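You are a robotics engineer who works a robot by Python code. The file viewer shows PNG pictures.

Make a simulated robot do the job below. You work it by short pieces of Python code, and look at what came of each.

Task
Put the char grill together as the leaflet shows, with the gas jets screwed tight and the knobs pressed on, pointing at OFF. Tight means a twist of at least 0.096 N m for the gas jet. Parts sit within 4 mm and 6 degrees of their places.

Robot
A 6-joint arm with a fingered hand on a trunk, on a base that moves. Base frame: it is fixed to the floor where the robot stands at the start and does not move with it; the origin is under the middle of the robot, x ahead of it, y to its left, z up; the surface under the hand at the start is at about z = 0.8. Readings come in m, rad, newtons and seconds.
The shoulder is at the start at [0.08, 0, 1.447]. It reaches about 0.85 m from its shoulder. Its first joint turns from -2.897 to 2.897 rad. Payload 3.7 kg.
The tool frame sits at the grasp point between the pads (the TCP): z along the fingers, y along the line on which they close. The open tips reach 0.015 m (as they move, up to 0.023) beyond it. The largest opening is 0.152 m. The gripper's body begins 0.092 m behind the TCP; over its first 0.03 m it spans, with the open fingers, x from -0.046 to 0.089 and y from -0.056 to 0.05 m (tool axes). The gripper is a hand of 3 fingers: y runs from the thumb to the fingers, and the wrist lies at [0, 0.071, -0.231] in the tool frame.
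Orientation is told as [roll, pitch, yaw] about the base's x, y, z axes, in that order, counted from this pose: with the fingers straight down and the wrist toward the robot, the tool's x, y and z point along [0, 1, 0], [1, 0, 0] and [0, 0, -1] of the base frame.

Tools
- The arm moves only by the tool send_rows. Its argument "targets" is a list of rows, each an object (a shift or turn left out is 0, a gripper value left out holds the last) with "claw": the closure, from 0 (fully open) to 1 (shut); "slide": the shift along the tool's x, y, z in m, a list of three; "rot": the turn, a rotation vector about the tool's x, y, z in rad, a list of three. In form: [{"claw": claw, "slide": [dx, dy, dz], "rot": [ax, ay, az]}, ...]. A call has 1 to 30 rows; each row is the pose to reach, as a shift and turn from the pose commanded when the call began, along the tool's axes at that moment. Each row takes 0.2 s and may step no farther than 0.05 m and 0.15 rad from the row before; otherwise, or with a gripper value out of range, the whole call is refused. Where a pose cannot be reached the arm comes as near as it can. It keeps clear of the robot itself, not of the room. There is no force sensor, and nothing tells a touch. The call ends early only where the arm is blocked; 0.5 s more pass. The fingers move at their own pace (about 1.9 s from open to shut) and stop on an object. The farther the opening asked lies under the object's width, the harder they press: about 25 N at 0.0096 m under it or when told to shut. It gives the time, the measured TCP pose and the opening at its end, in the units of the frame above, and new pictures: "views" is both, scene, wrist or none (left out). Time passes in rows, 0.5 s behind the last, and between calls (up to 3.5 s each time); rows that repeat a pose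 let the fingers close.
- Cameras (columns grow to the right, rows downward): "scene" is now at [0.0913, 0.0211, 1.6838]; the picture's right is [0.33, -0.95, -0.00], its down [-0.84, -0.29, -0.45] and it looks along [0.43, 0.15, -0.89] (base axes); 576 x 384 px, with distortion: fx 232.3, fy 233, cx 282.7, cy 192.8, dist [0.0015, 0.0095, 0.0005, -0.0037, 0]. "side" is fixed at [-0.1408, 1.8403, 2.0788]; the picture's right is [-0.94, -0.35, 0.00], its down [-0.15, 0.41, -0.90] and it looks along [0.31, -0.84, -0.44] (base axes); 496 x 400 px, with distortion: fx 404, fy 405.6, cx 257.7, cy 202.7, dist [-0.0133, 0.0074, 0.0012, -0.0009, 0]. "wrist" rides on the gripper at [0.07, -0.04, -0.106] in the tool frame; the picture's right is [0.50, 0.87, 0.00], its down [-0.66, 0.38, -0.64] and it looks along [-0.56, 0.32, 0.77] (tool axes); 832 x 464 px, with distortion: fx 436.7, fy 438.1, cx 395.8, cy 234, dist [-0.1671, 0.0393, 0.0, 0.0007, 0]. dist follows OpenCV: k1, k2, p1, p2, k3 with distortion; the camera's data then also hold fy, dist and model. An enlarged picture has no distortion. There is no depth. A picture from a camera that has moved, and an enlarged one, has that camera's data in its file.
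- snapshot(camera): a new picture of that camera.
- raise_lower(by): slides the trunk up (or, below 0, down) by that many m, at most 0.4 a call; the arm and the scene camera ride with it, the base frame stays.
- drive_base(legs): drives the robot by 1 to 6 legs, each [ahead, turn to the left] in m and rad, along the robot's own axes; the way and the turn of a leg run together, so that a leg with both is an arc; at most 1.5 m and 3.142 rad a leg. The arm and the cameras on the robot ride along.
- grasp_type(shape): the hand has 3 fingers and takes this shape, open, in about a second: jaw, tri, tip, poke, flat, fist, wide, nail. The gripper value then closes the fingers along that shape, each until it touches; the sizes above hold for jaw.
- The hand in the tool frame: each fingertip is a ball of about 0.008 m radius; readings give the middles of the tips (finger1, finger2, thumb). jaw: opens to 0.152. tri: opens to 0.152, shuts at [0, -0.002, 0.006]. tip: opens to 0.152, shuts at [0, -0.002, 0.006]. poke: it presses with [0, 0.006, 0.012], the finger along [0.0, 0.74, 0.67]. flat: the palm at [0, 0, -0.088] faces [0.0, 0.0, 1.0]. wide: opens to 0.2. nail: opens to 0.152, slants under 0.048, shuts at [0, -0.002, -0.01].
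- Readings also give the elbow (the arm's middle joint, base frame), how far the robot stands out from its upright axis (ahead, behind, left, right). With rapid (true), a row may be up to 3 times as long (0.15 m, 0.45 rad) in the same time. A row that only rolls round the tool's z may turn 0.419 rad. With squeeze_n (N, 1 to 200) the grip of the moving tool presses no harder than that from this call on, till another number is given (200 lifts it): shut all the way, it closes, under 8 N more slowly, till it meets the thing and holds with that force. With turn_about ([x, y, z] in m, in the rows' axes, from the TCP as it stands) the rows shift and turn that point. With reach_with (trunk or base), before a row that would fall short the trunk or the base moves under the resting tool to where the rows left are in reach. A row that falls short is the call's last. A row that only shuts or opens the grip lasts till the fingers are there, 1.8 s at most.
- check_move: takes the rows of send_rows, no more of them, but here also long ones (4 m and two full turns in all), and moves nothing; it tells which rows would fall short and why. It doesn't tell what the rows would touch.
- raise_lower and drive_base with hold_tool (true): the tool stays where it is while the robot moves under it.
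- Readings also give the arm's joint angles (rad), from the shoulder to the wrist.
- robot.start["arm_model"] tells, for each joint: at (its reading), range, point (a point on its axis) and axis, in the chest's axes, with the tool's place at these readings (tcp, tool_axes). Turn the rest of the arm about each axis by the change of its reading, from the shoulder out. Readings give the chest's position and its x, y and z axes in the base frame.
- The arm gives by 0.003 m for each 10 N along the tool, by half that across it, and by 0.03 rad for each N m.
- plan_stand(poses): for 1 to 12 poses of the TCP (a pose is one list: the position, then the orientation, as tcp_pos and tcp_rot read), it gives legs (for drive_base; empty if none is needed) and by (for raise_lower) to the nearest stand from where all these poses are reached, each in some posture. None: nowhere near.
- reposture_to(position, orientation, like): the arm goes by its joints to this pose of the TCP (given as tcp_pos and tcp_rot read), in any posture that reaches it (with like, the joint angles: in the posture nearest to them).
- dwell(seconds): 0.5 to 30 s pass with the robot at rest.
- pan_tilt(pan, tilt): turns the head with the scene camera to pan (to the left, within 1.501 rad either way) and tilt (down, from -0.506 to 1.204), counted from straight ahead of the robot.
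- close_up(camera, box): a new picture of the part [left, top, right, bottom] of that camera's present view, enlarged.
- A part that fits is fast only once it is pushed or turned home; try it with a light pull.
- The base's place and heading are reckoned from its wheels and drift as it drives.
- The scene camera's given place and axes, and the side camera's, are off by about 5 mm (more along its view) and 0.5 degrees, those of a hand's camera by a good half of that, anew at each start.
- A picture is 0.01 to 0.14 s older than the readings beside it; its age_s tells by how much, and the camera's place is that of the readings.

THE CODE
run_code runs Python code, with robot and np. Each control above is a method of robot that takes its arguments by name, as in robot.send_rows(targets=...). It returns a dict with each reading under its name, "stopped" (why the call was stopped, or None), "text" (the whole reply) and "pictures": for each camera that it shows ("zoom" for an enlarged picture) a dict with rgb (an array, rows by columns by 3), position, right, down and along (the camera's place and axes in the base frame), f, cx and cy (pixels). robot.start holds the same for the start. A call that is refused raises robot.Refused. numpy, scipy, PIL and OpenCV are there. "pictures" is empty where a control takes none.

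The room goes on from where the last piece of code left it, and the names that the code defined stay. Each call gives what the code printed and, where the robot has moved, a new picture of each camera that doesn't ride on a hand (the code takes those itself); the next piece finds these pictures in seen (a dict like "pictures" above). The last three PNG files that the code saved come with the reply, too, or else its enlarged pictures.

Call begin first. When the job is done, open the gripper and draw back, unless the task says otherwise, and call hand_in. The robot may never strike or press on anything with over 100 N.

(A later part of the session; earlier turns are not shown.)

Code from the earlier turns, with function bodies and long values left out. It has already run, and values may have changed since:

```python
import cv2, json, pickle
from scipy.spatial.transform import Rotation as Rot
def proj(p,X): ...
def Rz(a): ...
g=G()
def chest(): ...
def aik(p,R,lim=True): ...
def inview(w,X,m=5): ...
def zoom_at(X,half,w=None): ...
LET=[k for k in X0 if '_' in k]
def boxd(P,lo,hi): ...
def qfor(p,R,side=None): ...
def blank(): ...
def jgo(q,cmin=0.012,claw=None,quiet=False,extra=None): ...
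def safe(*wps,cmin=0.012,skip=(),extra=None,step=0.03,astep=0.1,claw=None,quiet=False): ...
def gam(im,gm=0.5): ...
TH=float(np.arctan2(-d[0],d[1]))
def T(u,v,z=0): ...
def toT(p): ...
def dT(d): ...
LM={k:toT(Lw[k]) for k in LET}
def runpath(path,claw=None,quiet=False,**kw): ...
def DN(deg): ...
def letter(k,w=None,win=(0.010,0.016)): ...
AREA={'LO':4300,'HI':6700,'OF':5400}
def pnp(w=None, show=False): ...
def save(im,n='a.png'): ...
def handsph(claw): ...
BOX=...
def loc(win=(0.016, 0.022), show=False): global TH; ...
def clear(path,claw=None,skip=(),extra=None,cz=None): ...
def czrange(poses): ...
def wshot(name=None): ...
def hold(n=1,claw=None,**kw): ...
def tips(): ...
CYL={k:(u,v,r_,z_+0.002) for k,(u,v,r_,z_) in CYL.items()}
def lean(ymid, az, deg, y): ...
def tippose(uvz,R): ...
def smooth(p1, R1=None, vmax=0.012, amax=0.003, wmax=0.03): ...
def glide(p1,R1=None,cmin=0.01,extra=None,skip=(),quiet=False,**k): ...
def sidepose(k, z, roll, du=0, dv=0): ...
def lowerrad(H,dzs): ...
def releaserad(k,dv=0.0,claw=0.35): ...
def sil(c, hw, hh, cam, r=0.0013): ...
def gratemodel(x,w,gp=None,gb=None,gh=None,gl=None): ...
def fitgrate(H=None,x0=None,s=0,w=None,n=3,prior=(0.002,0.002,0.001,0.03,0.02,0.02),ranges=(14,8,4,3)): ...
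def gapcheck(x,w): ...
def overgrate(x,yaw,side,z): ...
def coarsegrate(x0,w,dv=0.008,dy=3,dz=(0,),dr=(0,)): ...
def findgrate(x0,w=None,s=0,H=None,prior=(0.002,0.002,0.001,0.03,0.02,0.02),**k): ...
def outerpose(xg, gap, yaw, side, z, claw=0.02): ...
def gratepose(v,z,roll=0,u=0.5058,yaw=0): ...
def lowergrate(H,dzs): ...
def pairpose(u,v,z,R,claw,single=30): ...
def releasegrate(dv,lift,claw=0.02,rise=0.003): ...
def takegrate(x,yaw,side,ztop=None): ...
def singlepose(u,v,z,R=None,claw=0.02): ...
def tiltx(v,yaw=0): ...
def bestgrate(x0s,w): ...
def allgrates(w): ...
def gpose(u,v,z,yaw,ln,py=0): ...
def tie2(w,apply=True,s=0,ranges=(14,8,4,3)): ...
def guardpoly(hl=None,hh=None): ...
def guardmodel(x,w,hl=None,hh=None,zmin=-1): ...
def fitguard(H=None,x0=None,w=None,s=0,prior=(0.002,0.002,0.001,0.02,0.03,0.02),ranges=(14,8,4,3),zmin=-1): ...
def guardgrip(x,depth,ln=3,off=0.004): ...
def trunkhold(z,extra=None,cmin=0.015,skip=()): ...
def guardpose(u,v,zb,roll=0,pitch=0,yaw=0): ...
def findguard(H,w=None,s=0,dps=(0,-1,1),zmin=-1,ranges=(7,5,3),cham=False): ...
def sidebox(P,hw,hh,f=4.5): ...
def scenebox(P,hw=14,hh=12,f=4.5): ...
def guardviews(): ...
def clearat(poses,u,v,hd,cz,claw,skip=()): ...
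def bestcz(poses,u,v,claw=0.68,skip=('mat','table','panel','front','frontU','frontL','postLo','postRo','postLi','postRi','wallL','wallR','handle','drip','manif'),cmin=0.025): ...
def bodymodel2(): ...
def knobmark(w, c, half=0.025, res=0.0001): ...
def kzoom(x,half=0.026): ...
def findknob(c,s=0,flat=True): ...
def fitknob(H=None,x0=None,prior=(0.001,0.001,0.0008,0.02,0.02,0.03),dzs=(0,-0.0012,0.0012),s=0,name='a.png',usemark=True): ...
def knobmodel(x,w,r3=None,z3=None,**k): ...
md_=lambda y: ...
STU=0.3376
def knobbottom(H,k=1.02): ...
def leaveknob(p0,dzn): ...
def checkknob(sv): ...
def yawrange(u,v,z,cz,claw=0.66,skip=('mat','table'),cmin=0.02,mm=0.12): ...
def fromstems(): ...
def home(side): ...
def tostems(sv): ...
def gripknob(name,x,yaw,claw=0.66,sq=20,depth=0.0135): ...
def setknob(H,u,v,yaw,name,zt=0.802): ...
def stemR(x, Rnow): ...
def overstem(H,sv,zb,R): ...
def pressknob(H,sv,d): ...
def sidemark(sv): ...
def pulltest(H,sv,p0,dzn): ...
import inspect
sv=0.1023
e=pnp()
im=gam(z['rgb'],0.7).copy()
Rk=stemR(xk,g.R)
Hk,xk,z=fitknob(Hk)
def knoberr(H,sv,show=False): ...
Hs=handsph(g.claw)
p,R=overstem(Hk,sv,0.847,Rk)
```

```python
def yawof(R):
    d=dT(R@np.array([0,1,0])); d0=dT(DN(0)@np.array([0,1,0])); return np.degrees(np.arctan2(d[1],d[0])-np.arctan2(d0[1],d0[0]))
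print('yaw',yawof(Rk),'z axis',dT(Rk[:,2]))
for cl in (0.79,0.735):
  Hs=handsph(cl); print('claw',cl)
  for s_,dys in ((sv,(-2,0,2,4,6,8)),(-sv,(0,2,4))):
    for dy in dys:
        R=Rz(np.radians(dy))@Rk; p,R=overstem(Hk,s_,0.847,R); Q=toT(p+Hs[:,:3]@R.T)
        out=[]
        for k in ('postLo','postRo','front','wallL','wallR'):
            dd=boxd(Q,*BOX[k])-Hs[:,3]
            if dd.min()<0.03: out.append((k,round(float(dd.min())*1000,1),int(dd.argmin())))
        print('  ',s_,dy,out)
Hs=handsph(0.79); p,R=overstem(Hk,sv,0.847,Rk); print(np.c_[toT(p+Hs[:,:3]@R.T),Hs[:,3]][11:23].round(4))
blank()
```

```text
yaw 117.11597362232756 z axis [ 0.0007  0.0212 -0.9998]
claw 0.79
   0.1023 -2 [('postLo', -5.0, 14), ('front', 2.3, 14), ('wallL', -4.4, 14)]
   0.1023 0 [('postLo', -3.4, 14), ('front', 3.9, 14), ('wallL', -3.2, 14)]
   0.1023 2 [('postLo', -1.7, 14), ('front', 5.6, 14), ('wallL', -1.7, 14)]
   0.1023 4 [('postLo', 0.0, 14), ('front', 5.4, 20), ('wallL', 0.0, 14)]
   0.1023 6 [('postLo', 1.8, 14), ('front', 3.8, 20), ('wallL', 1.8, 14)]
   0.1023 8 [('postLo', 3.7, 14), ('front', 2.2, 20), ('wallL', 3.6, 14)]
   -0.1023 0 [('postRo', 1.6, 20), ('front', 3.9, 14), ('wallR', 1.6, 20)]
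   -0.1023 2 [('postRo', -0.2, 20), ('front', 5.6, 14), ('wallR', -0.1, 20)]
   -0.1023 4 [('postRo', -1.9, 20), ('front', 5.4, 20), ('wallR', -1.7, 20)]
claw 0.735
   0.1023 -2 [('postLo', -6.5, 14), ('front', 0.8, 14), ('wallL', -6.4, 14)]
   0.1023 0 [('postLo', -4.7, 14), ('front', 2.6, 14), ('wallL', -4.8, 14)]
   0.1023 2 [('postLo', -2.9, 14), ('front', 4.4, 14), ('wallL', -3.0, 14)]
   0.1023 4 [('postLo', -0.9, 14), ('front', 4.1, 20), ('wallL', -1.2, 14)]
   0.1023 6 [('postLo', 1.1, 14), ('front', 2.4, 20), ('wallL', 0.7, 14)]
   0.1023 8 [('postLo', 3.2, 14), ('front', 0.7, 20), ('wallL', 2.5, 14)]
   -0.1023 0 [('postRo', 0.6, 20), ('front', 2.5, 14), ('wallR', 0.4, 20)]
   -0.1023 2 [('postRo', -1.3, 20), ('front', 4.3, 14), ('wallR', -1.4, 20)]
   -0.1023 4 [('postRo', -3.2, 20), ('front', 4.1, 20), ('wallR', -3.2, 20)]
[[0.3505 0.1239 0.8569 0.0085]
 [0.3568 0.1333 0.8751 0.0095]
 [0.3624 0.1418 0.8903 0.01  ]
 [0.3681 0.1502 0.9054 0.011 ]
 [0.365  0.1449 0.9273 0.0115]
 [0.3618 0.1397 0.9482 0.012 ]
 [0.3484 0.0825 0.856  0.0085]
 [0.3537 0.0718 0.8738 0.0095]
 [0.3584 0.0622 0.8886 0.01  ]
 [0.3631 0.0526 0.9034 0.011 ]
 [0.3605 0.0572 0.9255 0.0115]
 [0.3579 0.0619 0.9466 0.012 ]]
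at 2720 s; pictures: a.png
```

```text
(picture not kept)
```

```python
c,C=chest(); Hs=handsph(0.66)
for u,v in [(0.335,0.24),(0.35,0.25),(0.38,0.26),(0.42,0.26),(0.46,0.26),(0.5,0.27)]:
    out=[]
    for zz in (0.813,0.88,0.96):
        p,R=tippose((u,v,zz),DN(121)); so=[s for s in aik(C.T@(p-c),C.T@R) if s[2]==(1,-1)]
        out.append((so[0][0].round(2).tolist(),round(so[0][1],2)) if so else None)
    print(u,v,clear([tippose((u,v,0.813),DN(121))],0.66,skip=('table',)))
    for o in out: print('    ',o)
blank()
```

```text
0.335 0.24 (0.0196, 'wallL', (0, 20))
     ([-0.91, -0.73, 0.0, 1.85, -0.66, -1.43, -1.03], np.float64(0.42))
     ([-0.91, -0.82, 0.0, 2.15, -0.65, -1.59, -1.15], np.float64(0.33))
     ([-0.91, -0.89, 0.0, 2.47, -0.67, -1.79, -1.31], np.float64(0.1))
0.35 0.25 (0.0283, 'wallL', (0, 20))
     ([-0.76, -0.69, 0.0, 1.85, -0.7, -1.38, -1.16], np.float64(0.46))
     ([-0.76, -0.77, 0.0, 2.14, -0.68, -1.54, -1.29], np.float64(0.38))
     ([-0.76, -0.83, 0.0, 2.46, -0.69, -1.74, -1.46], np.float64(0.11))
0.38 0.26 (0.0266, 'wallL', (0, 1))
     ([-0.57, -0.61, 0.0, 1.83, -0.73, -1.3, -1.34], np.float64(0.54))
     ([-0.57, -0.69, 0.0, 2.12, -0.7, -1.47, -1.49], np.float64(0.44))
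     ([-0.57, -0.72, 0.0, 2.44, -0.7, -1.69, -1.67], np.float64(0.13))
0.42 0.26 (0.0112, 'wallL', (0, 1))
     ([-0.37, -0.52, 0.0, 1.8, -0.73, -1.22, -1.53], np.float64(0.63))
     ([-0.37, -0.58, 0.0, 2.09, -0.69, -1.4, -1.69], np.float64(0.48))
     ([-0.37, -0.59, 0.0, 2.4, -0.68, -1.63, -1.88], np.float64(0.17))
0.46 0.26 (0.0112, 'wallL', (0, 1))
     ([-0.27, -0.41, 0.0, 1.75, -0.72, -1.2, -1.64], np.float64(0.74))
     ([-0.27, -0.46, 0.0, 2.04, -0.68, -1.38, -1.8], np.float64(0.53))
     ([-0.27, -0.46, 0.0, 2.34, -0.66, -1.62, -1.99], np.float64(0.23))
0.5 0.27 (0.0212, 'wallL', (0, 1))
     ([-0.27, -0.3, 0.0, 1.67, -0.71, -1.23, -1.67], np.float64(0.78))
     ([-0.27, -0.34, 0.0, 1.96, -0.67, -1.42, -1.83], np.float64(0.59))
     ([-0.27, -0.32, 0.0, 2.25, -0.67, -1.66, -2.02], np.float64(0.31))
at 2720 s; pictures: a.png
```

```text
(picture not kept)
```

```python
for zb in (0.905,0.92,0.935):
    glide(*overstem(Hk,sv,zb,Rk),cmin=0.001,quiet=True); d=knoberr(Hk,sv)
fromstems(); home(1)
jgo(qfor(*tippose((0.54,0.33,0.99),DN(122))),cmin=0.025,quiet=True)
safe(tippose((0.54,0.33,0.90),DN(120)),cmin=0.02,step=0.02,astep=0.08,quiet=True)
H,x,z=fitknob(Hk,s=0.8); print(tips())
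```

```text
letters [('LO_L', [-0.1, -1.6], 0.915)] bore from stem foot [-0.3 -1.8 59.3]
   letters [('OFF_L', [-0.5, -0.6], 0.926)] bore from stem foot [-0.7 -0.5 74.2]
   letters [('LO_L', [-0.4, -1.6], 0.905), ('HI_L', [-1.1, -1.1], 0.905), ('OFF_L', [-0.9, -0.8], 0.965)] bore from stem foot [-1.  -1.1 89.3]
knob [539.6 328.1 916. ] mm, [-1.14 -2.73  2.94] deg (0.38, 46) in hand [  2.5  -1.4 -10.4] change [-0.2  0.1 -0.3] [ 0.1 -0.2 -0.9]
tips [[20.1, 11.2, 5.2], [-18.7, 10.9, 5.6], [1.1, -21.7, 5.5]] circle c [0.8 0.4] r 22.1 w 33.2
at 2752 s; pictures: scene, side, a.png
```

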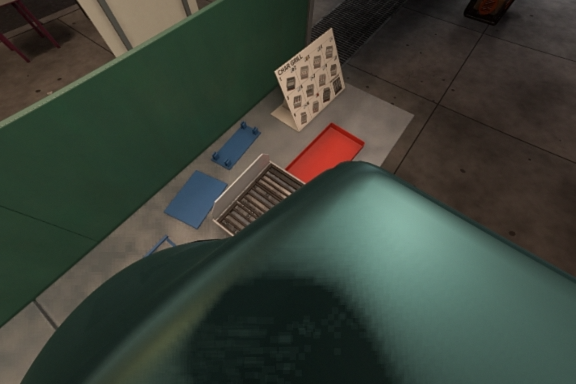

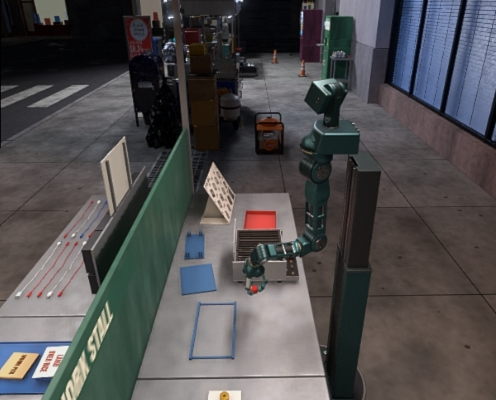

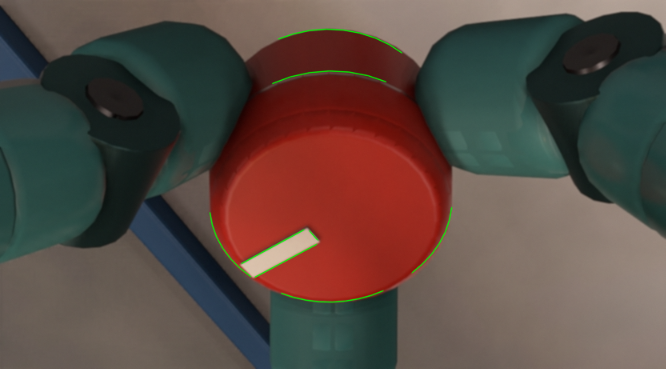

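```python
src=inspect.getsource(setknob).replace("if e[2]>0.0017: break","if e[2]>0.0017 and dz<0: break")
exec(src)
x=setknob(H,0.54,0.33,120,'knC'); print(x, np.degrees(x[5]))
```

```text
knob [537.4 328.5 832.1] mm, [-1.16 -2.58  3.04] deg (0.37, 46) in hand [  2.6  -1.3 -10.7] change [ 0.1  0.1 -0.3] [-0.  -0.   0.3]
  dz 0.003 give [-0.6 -0.5  1.3]
knob [539.  329.7 828.7] mm, [-0.94 -2.76  2.97] deg (0.41, 46) in hand [  2.7  -1.3 -10.7] change [ 0.1  0.1 -0.2] [ 0.2 -0.1  0.3]
  dz 0.001 give [ 1.1  0.6 -0.1]
knob [539.5 329.8 827.5] mm, [-0.94 -2.93  2.92] deg (0.4, 46) in hand [  2.7  -1.3 -10.7] change [ 0.2  0.1 -0.2] [ 0.2 -0.3  0.2]
  dz -0.0005 give [1.6 0.7 0.2]
knob [538.9 330.2 825.7] mm, [-0.65 -3.31  2.4 ] deg (0.36, 45) in hand [  2.7  -1.2 -10.5] change [ 0.2  0.2 -0.1] [ 0.5 -0.7 -0.3]
  dz -0.002 give [1.1 1.1 0.1]
knob [539.4 329.9 825.4] mm, [-0.94 -2.43  2.39] deg (0.31, 45) in hand [  2.4  -1.3 -10.6] change [-0.1  0.1 -0.1] [ 0.2  0.3 -0.3]
  dz -0.0035 give [1.2 0.7 1.3]
knob [539.6 329.7 825.4] mm, [-0.88 -2.18  2.61] deg (0.17, 45) in hand [  2.4  -1.4 -11. ] change [-0.1 -0.  -0.5] [ 0.3  0.6 -0.2]
  dz -0.005 give [1.4 0.6 2.3]
knob [540.3 328.5 826.5] mm, [-0.01 -0.01  7.08] deg (0.33, 84) in hand [ 1.3 -2.5 37.1] 
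[ 0.5403  0.3285  0.8265 -0.0001 -0.0003  0.1235] 7.07567624867162
at 2769 s; pictures: scene, side, a.png
```

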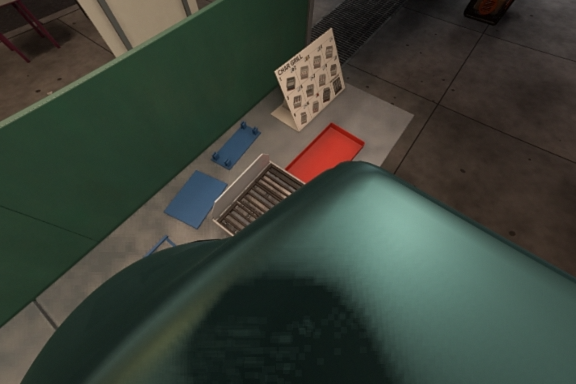

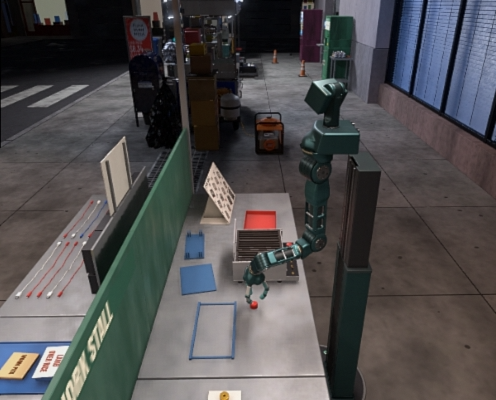

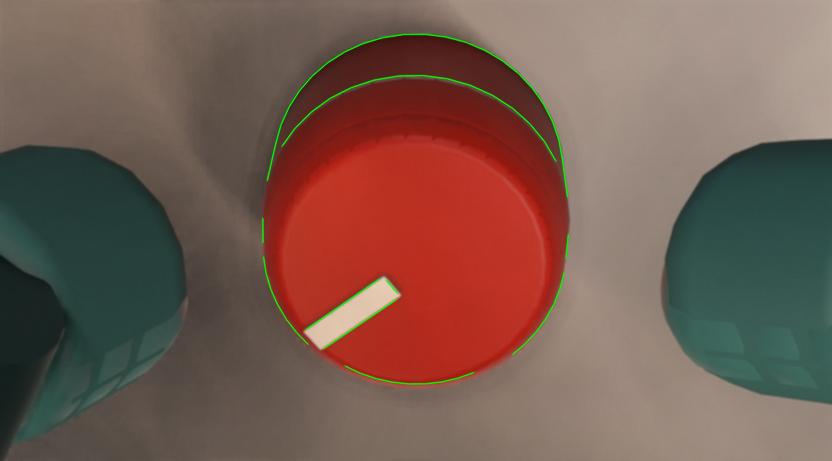

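```python
def gripknob2(name,x,Rf,claw=0.66,sq=20,depth=0.0135,off=(0.0015,-0.001)):
    sk=(name,); zt=x[2]; fl=dict(prior=(0.001,0.001,0.0003,0.002,0.002,0.02),dzs=(0,))
    def pose(x,zz):
        R=Rf(np.degrees(x[5])); p,R=tippose((x[0],x[1],zz),R); return p-R@np.array([off[0],off[1],0]),R
    safe(pose(x,zt+0.022),cmin=0.008,step=0.01,astep=0.08,claw=claw,skip=sk,quiet=True); hold(2,claw)
    x=fitknob(x0=x,**fl)[1]; x[3:5]=0; x[2]=zt
    glide(*pose(x,zt-0.008),cmin=0.002,skip=sk,vmax=0.005,amax=0.002,quiet=True)
    x=fitknob(x0=x,**fl)[1]; x[3:5]=0; x[2]=zt; g.free=False
    glide(*pose(x,zt-depth),cmin=-0.002,skip=sk,vmax=0.002,amax=0.001,quiet=True); wshot(); print('give',(dT(g.cp-g.p)*1000).round(1))
    fitknob(x0=x,**fl)
    hold(2,0.73); hold(5,1.0,squeeze_n=sq); print(tips())
    H,x,z=fitknob(x0=x,dzs=(0,0.0012,0.0024,0.0036))
    runpath(smooth(g.p+[0,0,0.012],vmax=0.003,amax=0.001),quiet=True); g.free=True; CYL.pop(name,None)
    H,x,z=fitknob(H,s=1.2); print(tips())
    return H,x
x[3:5]=0; x[2]=0.8258
Hk,x=gripknob2('knC',x,lambda m:lean(124,180,2.5,124+m))
print(yawof(g.R),dT(g.R[:,2]))
```

```text
knob [541.3 327.5 826.2] mm, [-0.01 -0.05  7.27] deg (0.1, 84) in hand [ 2.3 -2.1 27.7] 
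knob [540.9 328.6 825.9] mm, [-0.01 -0.09  7.02] deg (0.09, 84) in hand [ 0.9  0.1 -2.1] 
give [ 1.1 -0.5 -1. ]
knob [542.2 327.6 825. ] mm, [ 0.01 -0.05  6.88] deg (0.12, 84) in hand [ 1.2 -1.8 -7.7] 
tips [[18.3, 10.4, 5.5], [-19.6, 10.6, 4.8], [0.1, -21.3, 4.9]] circle c [-0.7  0.2] r 21.6 w 32.1
knob [540.9 328.2 828.1] mm, [ 0.8  -4.69  3.94] deg (0.31, 46) in hand [  1.7  -0.5 -10.9] 
knob [539.7 328.6 840.8] mm, [ 0.77 -4.8   4.36] deg (0.4, 46) in hand [  1.6  -0.4 -10.6] change [-0.1  0.1  0.2] [-0.  -0.   0.3]
tips [[18.3, 10.4, 5.5], [-19.6, 10.6, 4.8], [0.1, -21.3, 4.9]] circle c [-0.7  0.2] r 21.6 w 32.1
130.98329398633052 [ 0.0432  0.0055 -0.9991]
at 2779 s; pictures: scene, side, a.png
```

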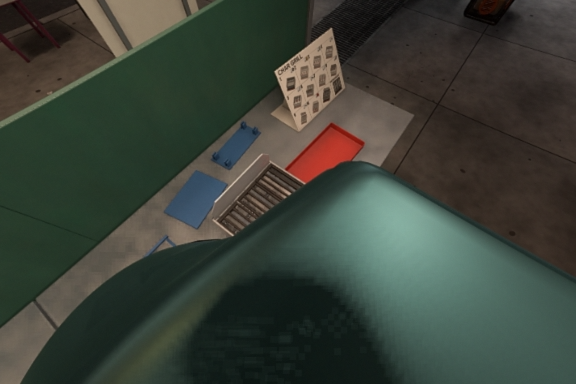

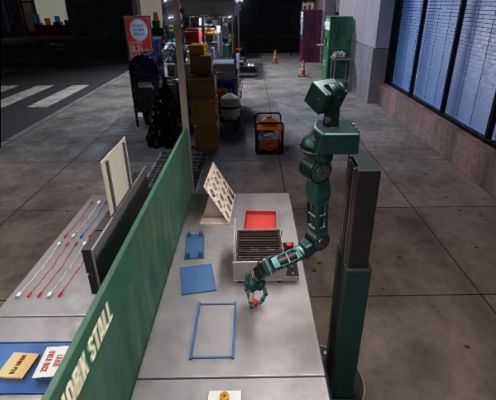

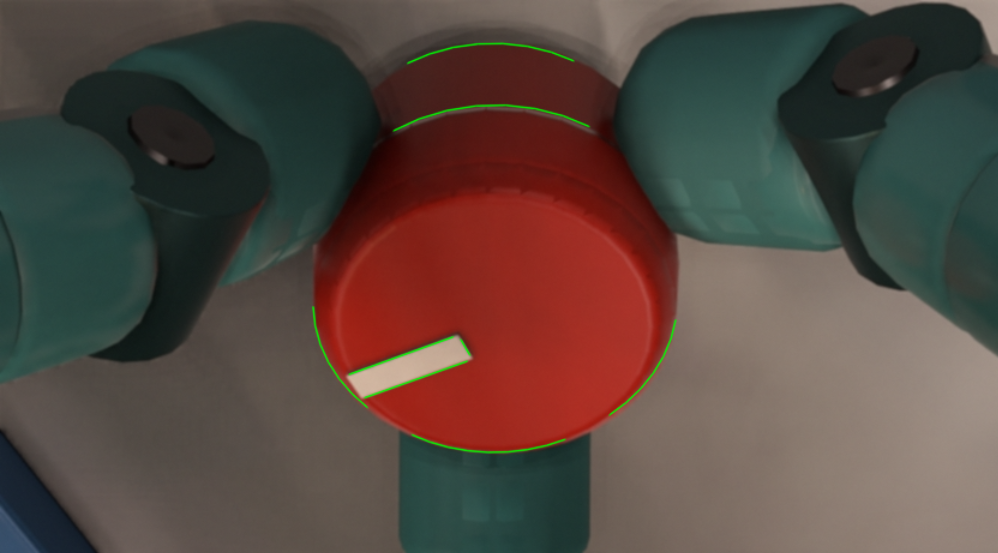

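```python
p1=g.p.copy(); g.free=False
for dz in (0.010,0.0125,0.0145,0.0165,0.018,0.0195):
    runpath(smooth(p1+[0,0,-dz],vmax=0.0015,amax=0.001),quiet=True); H1,x,z=fitknob(Hk,dzs=(0,)); e=dT(g.cp-g.p); print('  dz',dz,'give',(e*1000).round(1))
    if e[2]>0.003: break
runpath(smooth(p1,vmax=0.002,amax=0.001),quiet=True); g.free=True
Hk,x,z=fitknob(H1,s=1.0); print(tips())
```

```text
knob [539.2 329.2 830.7] mm, [ 0.94 -4.55  4.24] deg (0.36, 46) in hand [  1.7  -0.5 -10.8] change [ 0.1 -0.1 -0.2] [ 0.2  0.2 -0. ]
  dz 0.01 give [-0.6  0.6 -0.3]
knob [540.1 328.5 828. ] mm, [ 1.01 -4.57  4.25] deg (0.42, 46) in hand [  1.6  -0.5 -10.8] change [ 0.  -0.1 -0.2] [ 0.3  0.2 -0. ]
  dz 0.0125 give [ 0.3 -0.1 -0.5]
knob [540.5 328.7 826.3] mm, [ 1.   -4.8   3.93] deg (0.42, 46) in hand [  1.6  -0.5 -10.9] change [ 0.  -0.1 -0.2] [ 0.2 -0.1 -0.3]
  dz 0.0145 give [ 0.7  0.2 -0.3]
knob [540.  328.3 827.6] mm, [ 0.54 -3.75  3.89] deg (0.43, 46) in hand [  1.2  -0.6 -11. ] change [-0.4 -0.2 -0.4] [-0.2  0.9 -0.3]
  dz 0.0165 give [-0.1 -0.6  2.9]
knob [540.1 328.4 827.5] mm, [ 0.4  -3.11  4.17] deg (0.37, 46) in hand [  1.   -0.6 -11. ] change [-0.6 -0.2 -0.4] [-0.3  1.6 -0. ]
  dz 0.018 give [-0.2 -0.5  4.3]
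knob [539.9 328.6 841.1] mm, [ 0.85 -3.74  4.33] deg (0.29, 46) in hand [  1.5  -0.5 -10.9] change [0.5 0.  0.1] [ 0.4 -0.5  0. ]
tips [[18.3, 10.4, 5.5], [-19.6, 10.6, 4.8], [0.1, -21.3, 4.9]] circle c [-0.7  0.2] r 21.6 w 32.5
at 2790 s; pictures: scene, side, a.png
```

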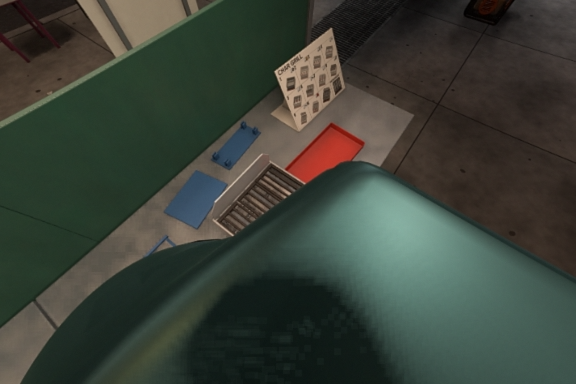

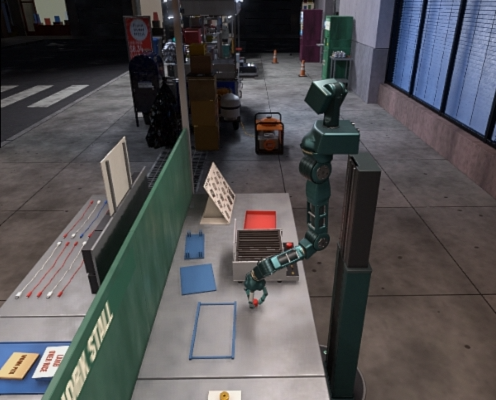

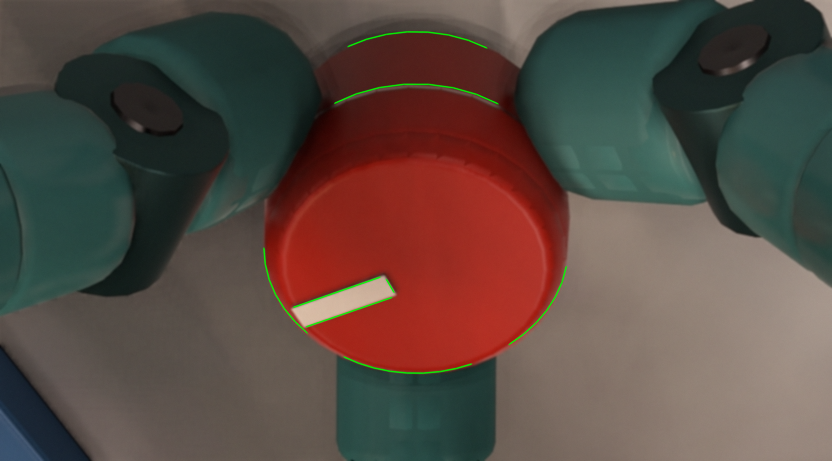

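```python
Rg=g.R.copy()
safe((g.p+[0,0,0.07],Rg),cmin=0.005,step=0.012,quiet=True)
safe(tippose((0.54,0.33,0.99),DN(124)),cmin=0.02,step=0.03,quiet=True)
home(1); tostems(sv+0.01); print(tips())
Rk=lean(124,180,2.2,125.3)
safe(tippose((0.334,sv+0.007,0.945),Rk),cmin=0.004,step=0.012,quiet=True)
print(np.round(g.r['joint angles'],2),g.r['chest position'])
Hk,xk,z=fitknob(Hk); d=knoberr(Hk,sv)
for cl in (0.79,0.735):
    Hs=handsph(cl); p,R=overstem(Hk,sv,0.847,Rk); Q=toT(p+Hs[:,:3]@R.T)
    print(cl,[(k,round(float((boxd(Q,*BOX[k])-Hs[:,3]).min())*1000,1)) for k in ('postLo','front','wallL')])
print(czrange([overstem(Hk,sv,0.847,Rk),overstem(Hk,sv,0.9,Rk)])[-3:])
save(gam(g.w['rgb'],0.8),'a.png')
```

```text
tips [[18.3, 10.4, 5.5], [-19.6, 10.6, 4.8], [0.1, -21.3, 4.9]] circle c [-0.7  0.2] r 21.6 w 31.6
[ 1.56 -0.53  0.    2.31  0.45 -1.22  2.48] [0.1266, 0.2901, 1.4719]
knob [333.4 108.1 962.2] mm, [-0.33 -3.41 -4.45] deg (0.43, 47) in hand [  1.2  -0.3 -11.2] change [-0.3  0.2 -0.2] [-1.4 -0.  -3.1]
   letters [('HI_L', [-1.2, -1.4], 0.98), ('OFF_L', [-0.7, -0.9], 0.961)] bore from stem foot [-3.   5.9 91. ]
0.79 [('postLo', 6.1), ('front', 4.4), ('wallL', 6.1)]
0.735 [('postLo', 5.4), ('front', 2.9), ('wallL', 5.0)]
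[(1.46, 0.36), (1.47, 0.39), (1.48, 0.43)]
at 2819 s; pictures: scene, side, a.png
```

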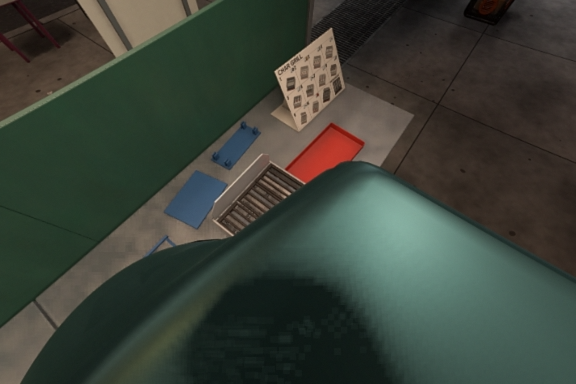

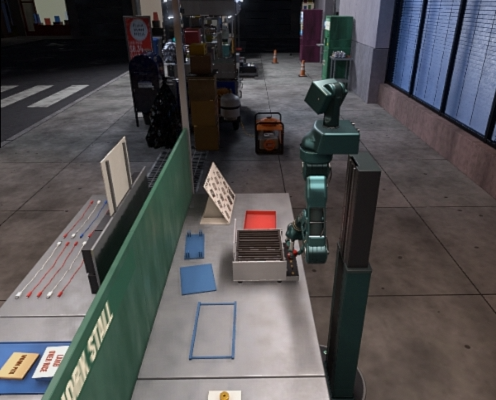

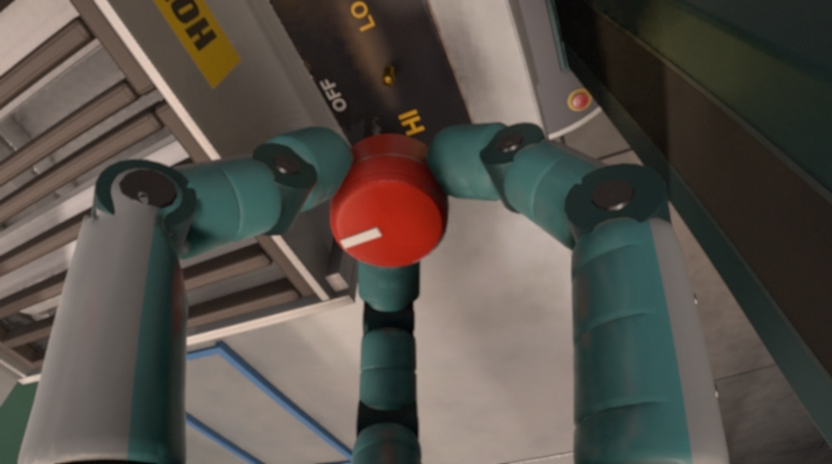

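```python
for i in range(3):
    H1,xk,z=fitknob(Hk,s=1.2); m=knobmark(z,(xk[0],xk[1],xk[2]+0.0004),half=0.02); print(m)
print(yawof(g.cR),yawof(g.R),np.degrees(TH))
```

```text
knob [333.2 107.6 962.3] mm, [ 1.26 -4.47 -2.93] deg (0.4, 46) in hand [  1.7  -0.6 -11.3] change [ 0.5 -0.2 -0.1] [ 1.7 -1.   1.5]
(array([0.3422, 0.1076]), np.float64(1.7459095824745463), array([0.012 , 0.0032]))
knob [333.1 107.6 962.4] mm, [ 1.14 -4.63 -3.21] deg (0.41, 46) in hand [  1.8  -0.5 -11.4] change [ 0.6 -0.2 -0.2] [ 1.6 -1.2  1.2]
(array([0.3422, 0.1076]), np.float64(1.5812013117491686), array([0.0119, 0.0032]))
knob [333.1 107.6 962.4] mm, [ 1.17 -4.57 -3.14] deg (0.41, 46) in hand [  1.7  -0.5 -11.3] change [ 0.5 -0.2 -0.2] [ 1.6 -1.1  1.3]
(array([0.3422, 0.1076]), np.float64(1.5310755064431565), array([0.0119, 0.0032]))
125.32586543685157 125.32586543685157 17.848649080151993
at 2819 s; pictures: a.png
```

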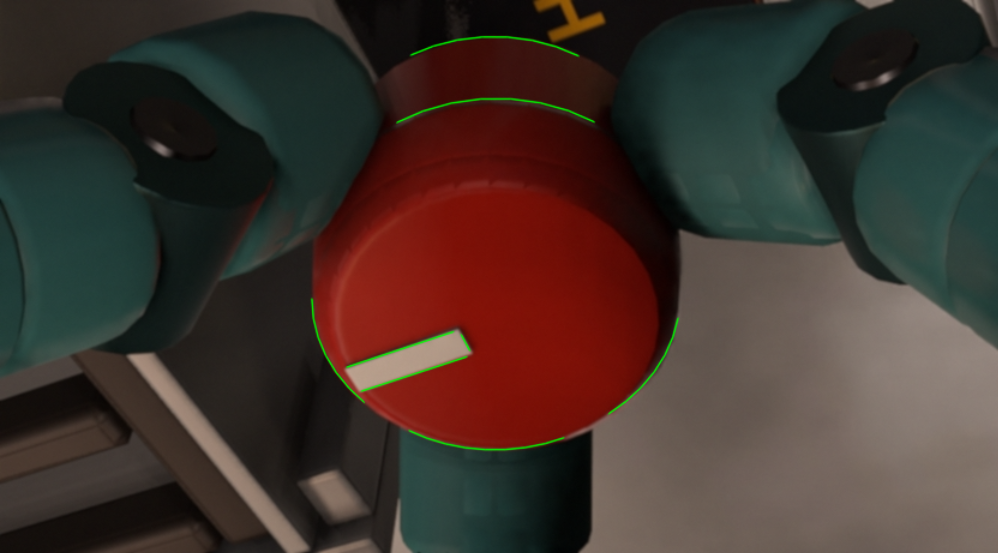

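```python
def stempos(sv,zs=0.859):
    z=zoom_at(T(STU,sv,0.853),0.02,g.w); im=gam(z['rgb'],0.7).copy()
    for zz,r in ((0.8457,0.003),(zs,0.003),(zs,0.0)):
        a=np.linspace(0,2*np.pi,20); uv=proj(z,np.array([T(STU+r*np.cos(t),sv+r*np.sin(t),zz) for t in a]))
        for p in uv: cv2.circle(im,(int(round(p[0])),int(round(p[1]))),1,(0,255,0),-1)
    return im,z
Rk=lean(124,180,2.0,126)
glide(*overstem(Hk,sv,0.932,Rk),cmin=0.003,quiet=True)
ok=loc(show=False); d=knoberr(Hk,sv); im,z=stempos(sv); save(im,'a.png'); print(np.degrees(TH))
```

```text
loc: too few 1
   letters [('LO_L', [-0.7, -1.5], 0.915), ('OFF_L', [-1.0, -0.9], 0.964)] bore from stem foot [-0.9 -0.8 87. ]
17.848649080151993
at 2821 s; pictures: scene, side, a.png
```

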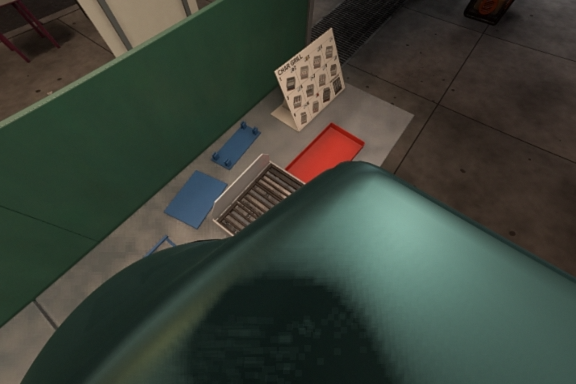

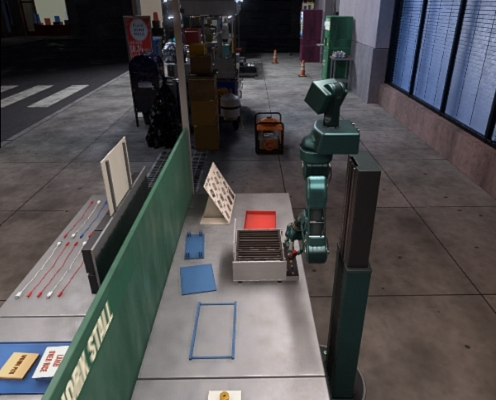

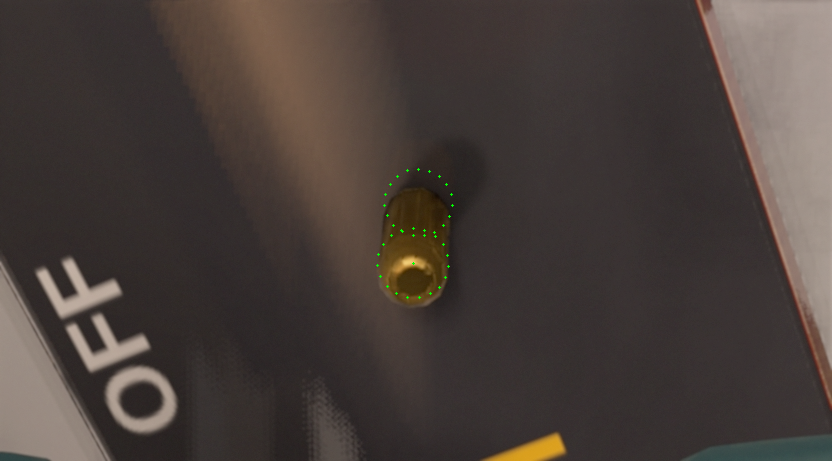

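```python
g.O=T(0.0007,0.0015,0)
def knoberr(H,sv,show=False):
    w=wshot(); P=g.cp+g.cR@knobbottom(H); d=toT(P)-[STU,sv,0.8457]; t='no LO'
    k='LO_L'
    if inview(w,T(*LM[k]),20):
        X,a,im,z=letter(k,w)
        if X is not None and abs(a/AREA['LO']-0.97)<0.13:
            e=np.array(LM[k][:2])-toT(X)[:2]; d[:2]+=e; t='LO %s %.2f'%((e*1000).round(1),a/AREA['LO'])
    print('  ',t,'bore from stem foot',(d*1000).round(1)); return d
for zb in (0.915,0.90):
    glide(*overstem(Hk,sv,zb,Rk),cmin=0.003,quiet=True); d=knoberr(Hk,sv)
im1,z=stempos(sv)
glide(*overstem(Hk,sv,0.88,Rk),cmin=0.003,vmax=0.004,quiet=True); d=knoberr(Hk,sv)
glide(*overstem(Hk,sv,0.866,Rk),cmin=0.002,vmax=0.003,quiet=True); d=knoberr(Hk,sv); H1,xk,z=fitknob(Hk)
save(im1,'a.png'); save(gam(g.w['rgb'],0.8),'b.png'); save(sidebox((0.338,sv,0.87),18,16,5),'c.png')
```

```text
LO [-0.1 -0.1] 0.93 bore from stem foot [-0.3 -0.4 69.3]
   LO [0.3 0.1] 0.94 bore from stem foot [ 0.5  0.1 54.5]
   LO [0.7 0.2] 0.92 bore from stem foot [ 0.5  0.  34. ]
   LO [-0.1  1. ] 0.93 bore from stem foot [-0.2  1.  20.3]
knob [335.3 100.4 891.9] mm, [ 1.99 -2.03 -0.54] deg (0.32, 46) in hand [  1.7  -0.8 -11.6] change [ 0.6 -0.5 -0.4] [2.5 1.3 3.3]
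at 2828 s; pictures: scene, side, a.png, b.png, c.png
```

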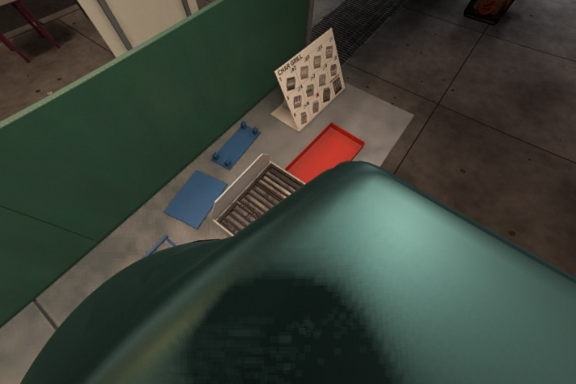

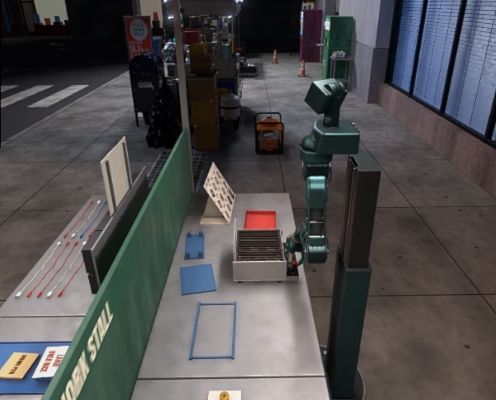

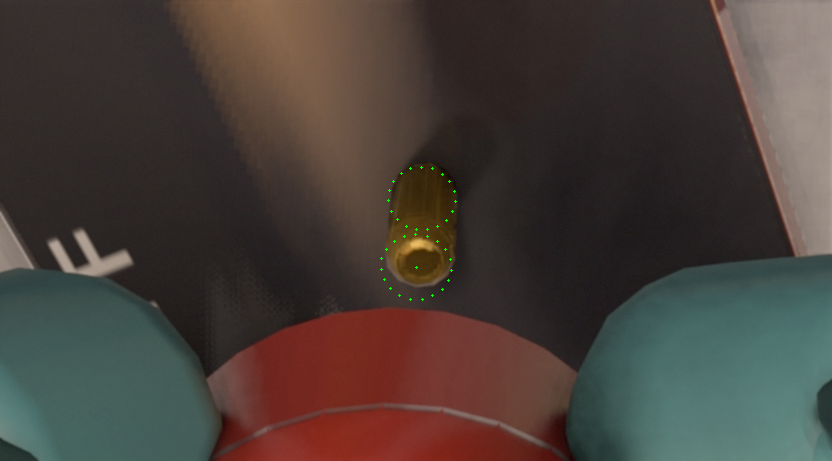

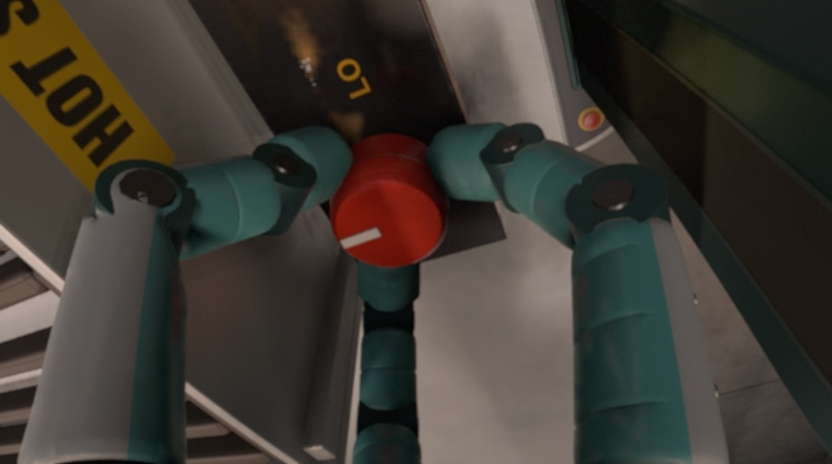

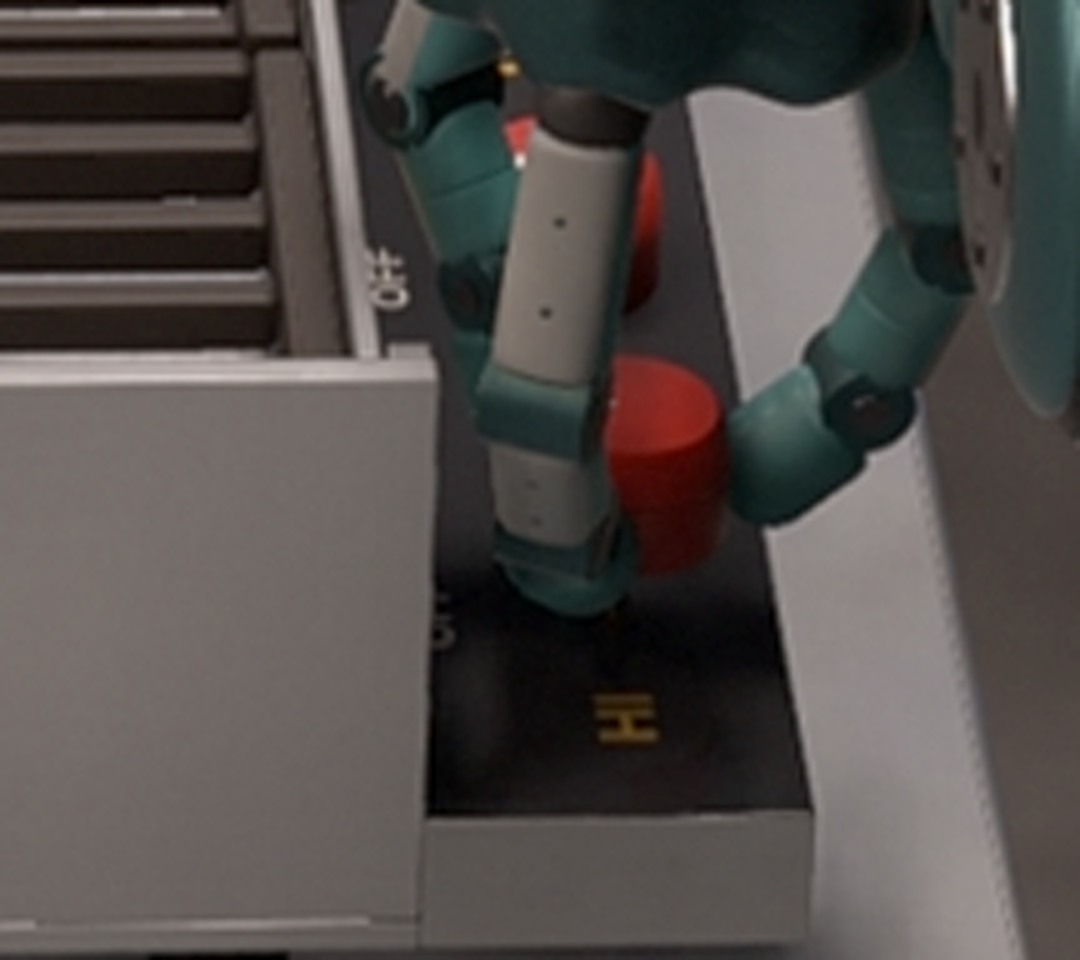

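```python
Hs_=[Hk,H1]+[fitknob(H1)[0] for _ in range(2)]
for h in Hs_: print((dT(g.R@knobbottom(h))*1000).round(2))
bs=np.array([knobbottom(h) for h in Hs_]); Hk=Hs_[int(np.linalg.norm(bs-bs.mean(0),axis=1).argmin())]
d=knoberr(Hk,sv)
p0,dz,e=pressknob(Hk,sv,d); print(dz,e,tips())
save(gam(g.w['rgb'],0.8),'b.png'); save(sidebox((0.338,sv,0.87),18,16,5),'c.png')
```

```text
knob [335.4 100.4 891.9] mm, [ 2.24 -1.57  0.14] deg (0.27, 47) in hand [  1.7  -0.9 -11.6] change [-0.1 -0.1  0. ] [0.3 0.5 0.7]
knob [335.4 100.4 891.9] mm, [ 2.22 -1.47  0.22] deg (0.34, 47) in hand [  1.7  -0.9 -11.6] change [-0.1 -0.1  0. ] [0.3 0.6 0.7]
[  0.89   0.26 -14.37]
[  0.22   0.56 -13.94]
[  0.11   0.65 -13.95]
[  0.09   0.65 -13.96]
   LO [-0.1  1. ] 0.93 bore from stem foot [-0.9  1.3 20.7]
   LO [1.  0.3] 0.92 bore from stem foot [ 0.9 -0.9 16.4]
   LO [0.2 0.2] 0.93 bore from stem foot [-0.1 -0.4 14. ]
knob [335.7  99.4 885.3] mm, [ 2.2  -1.56 -0.02] deg (0.19, 47) in hand [  1.7  -0.9 -11.6] change [-0.1 -0.1 -0. ] [0.1 0.6 0.6]
  dz 0.003 give [-0.3  0.5  0.6]
   LO [0.1 0.2] 0.94 bore from stem foot [-0.2 -1.4 12.3]
knob [335.8  98.4 883.7] mm, [ 2.49 -1.43 -0.28] deg (0.42, 46) in hand [  1.7  -0.9 -11.8] change [-0.1 -0.1 -0.2] [0.3 0.6 0.4]
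  dz 0.006 give [-0.3 -0.4  1.9]
   LO [ 0.1 -0.7] 0.93 bore from stem foot [ 0.1 -0.8  8.7]
knob [336.2  99.9 880. ] mm, [ 2.5  -1.14 -0.02] deg (0.39, 46) in hand [  1.7  -0.9 -11.8] change [-0.1 -0.1 -0.2] [0.3 0.9 0.6]
  dz 0.009 give [0.1 1.  1.3]
   LO [ 0.1 -0.5] 0.93 bore from stem foot [ 0.1 -0.5  4.4]
knob [336.1 100.2 875.7] mm, [ 1.93 -1.15  0.37] deg (0.34, 46) in hand [  1.5  -0.7 -11.7] change [-0.2  0.1 -0.1] [-0.1  0.9  1. ]
  dz 0.012 give [ 0.   1.1 -0. ]
   LO [0.5 0.2] 0.92 bore from stem foot [ 0.2 -0.2  1.5]
knob [335.9  99.9 872.8] mm, [ 1.96 -1.35  0.32] deg (0.38, 46) in hand [  1.5  -0.8 -11.7] change [-0.2  0.1 -0.1] [-0.1  0.7  0.9]
  dz 0.0145 give [-0.2  0.8 -0.4]
   LO [0.2 0.5] 0.94 bore from stem foot [-0.2 -0.4  1.2]
knob [336.   99.6 872.6] mm, [ 0.92 -1.22 -0.49] deg (0.41, 47) in hand [  1.2  -0.7 -11.8] change [-0.6  0.2 -0.1] [-1.1  0.8  0.1]
  dz 0.0165 give [-0.3  0.3  1.3]
   LO [0.2 0.5] 0.94 bore from stem foot [-0.2 -0.5  1. ]
knob [336.   99.6 872.6] mm, [ 0.74 -1.24 -0.53] deg (0.31, 47) in hand [  1.1  -0.6 -12. ] change [-0.6  0.3 -0.4] [-1.3  0.7  0.1]
  dz 0.0185 give [-0.3  0.1  3.1]
   LO [0.9 0.8] 0.94 bore from stem foot [-0.1 -0.4  0. ]
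knob [335.7  99.8 872.1] mm, [ 0.09 -1.15 -1.08] deg (0.39, 47) in hand [  0.8  -0.5 -12.4] change [-1.   0.3 -0.8] [-1.8  0.8 -0.4]
  dz 0.02 give [-0.9 -0.   3.6]
   LO [1.  0.8] 0.93 bore from stem foot [-0.2 -0.4 -0.2]
knob [335.7  99.8 871.9] mm, [ 0.05 -1.26 -1.09] deg (0.39, 47) in hand [  0.6  -0.6 -12.5] change [-1.2  0.2 -0.9] [-1.8  0.8 -0.4]
  dz 0.0215 give [-1.1  0.   4.9]
   LO [1.  0.7] 0.94 bore from stem foot [-0.3 -0.5 -0.4]
knob [335.7  99.8 872. ] mm, [ 0.05 -1.13 -0.97] deg (0.36, 48) in hand [  0.5  -0.5 -12.7] change [-1.3  0.3 -1.1] [-1.8  0.8 -0.2]
  dz 0.023 give [-1.1 -0.1  6.2]
0.023 0.006219119789050098 tips [[17.5, 11.5, 4.5], [-19.3, 12.4, 4.9], [-0.5, -21.0, 3.9]] circle c [-1.2  0.6] r 21.6 w 33.6
at 2843 s; pictures: scene, side, b.png, c.png
```

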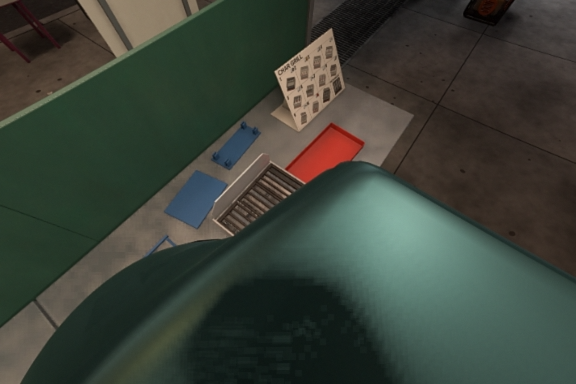

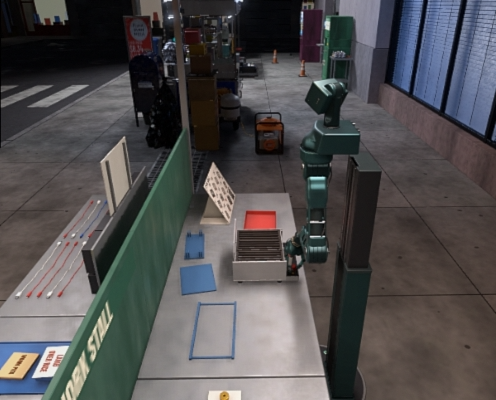

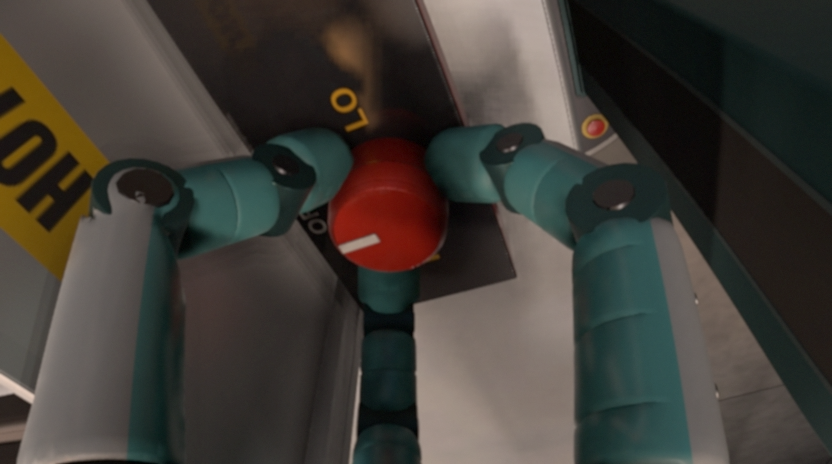

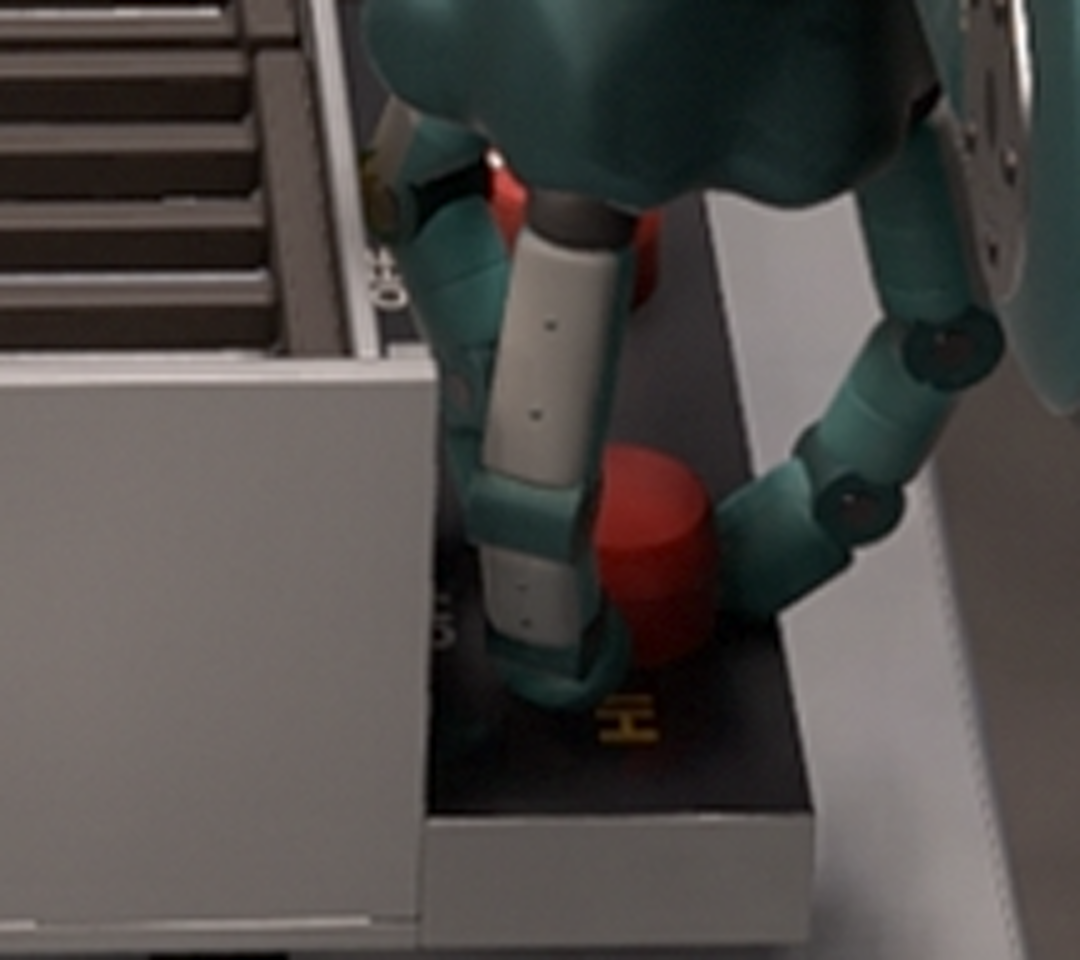

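```python
dzn=0.0162; Hk2=fitknob(Hk,dzs=(0,0.001))[0]
for dz in (dzn+0.003,dzn,dzn-0.0012,dzn-0.0024,dzn-0.0034,dzn-0.0044):
    runpath(smooth(p0+[0,0,-dz],vmax=0.001,amax=0.001),quiet=True)
    H1,x,z=fitknob(Hk2,dzs=(0,-0.001,-0.002)); e=dT(g.cp-g.p); print('  dz %.4f'%dz,'give',(e*1000).round(1))
    if x[2]>0.8742 or e[2]<-0.002: break
save(sidebox((0.338,sv,0.87),18,16,5),'c.png')
```

```text
knob [335.7  99.9 871.9] mm, [-0.02 -1.35 -1.17] deg (0.4, 48) in hand [  0.5  -0.5 -12.7] change [-1.3  0.3 -1. ] [-1.9  0.6 -0.4]
knob [335.6  99.8 872.1] mm, [ 0.16 -0.95 -0.95] deg (0.32, 49) in hand [  0.8  -0.4 -12.5] change [0.3 0.1 0.1] [0.1 0.4 0.1]
  dz 0.0192 give [-0.9 -0.   2.7]
knob [335.6  99.7 872. ] mm, [ 0.06 -0.97 -1.03] deg (0.13, 49) in hand [  0.8  -0.4 -12.1] change [0.4 0.1 0.6] [0.  0.3 0.1]
  dz 0.0162 give [-0.8 -0.   0.1]
knob [335.7  99.7 872.2] mm, [ 0.24 -0.45 -0.6 ] deg (0.29, 49) in hand [  0.9  -0.4 -12. ] change [0.4 0.1 0.6] [0.2 0.8 0.5]
  dz 0.0150 give [-0.8  0.  -0.9]
knob [336.1  99.8 872. ] mm, [ 0.06 -1.11 -1.07] deg (0.35, 48) in hand [  0.9  -0.3 -11.7] change [0.5 0.2 1. ] [ 0.   0.2 -0. ]
  dz 0.0138 give [-0.3 -0.  -1.9]
knob [336.6  99.3 874.6] mm, [ 2.19 -1.66  0.07] deg (0.42, 48) in hand [  1.7  -0.7 -12.1] change [ 1.2 -0.2  0.6] [ 2.3 -0.2  1.2]
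  dz 0.0128 give [ 0.7  0.2 -0.7]
at 2850 s; pictures: scene, side, c.png
```

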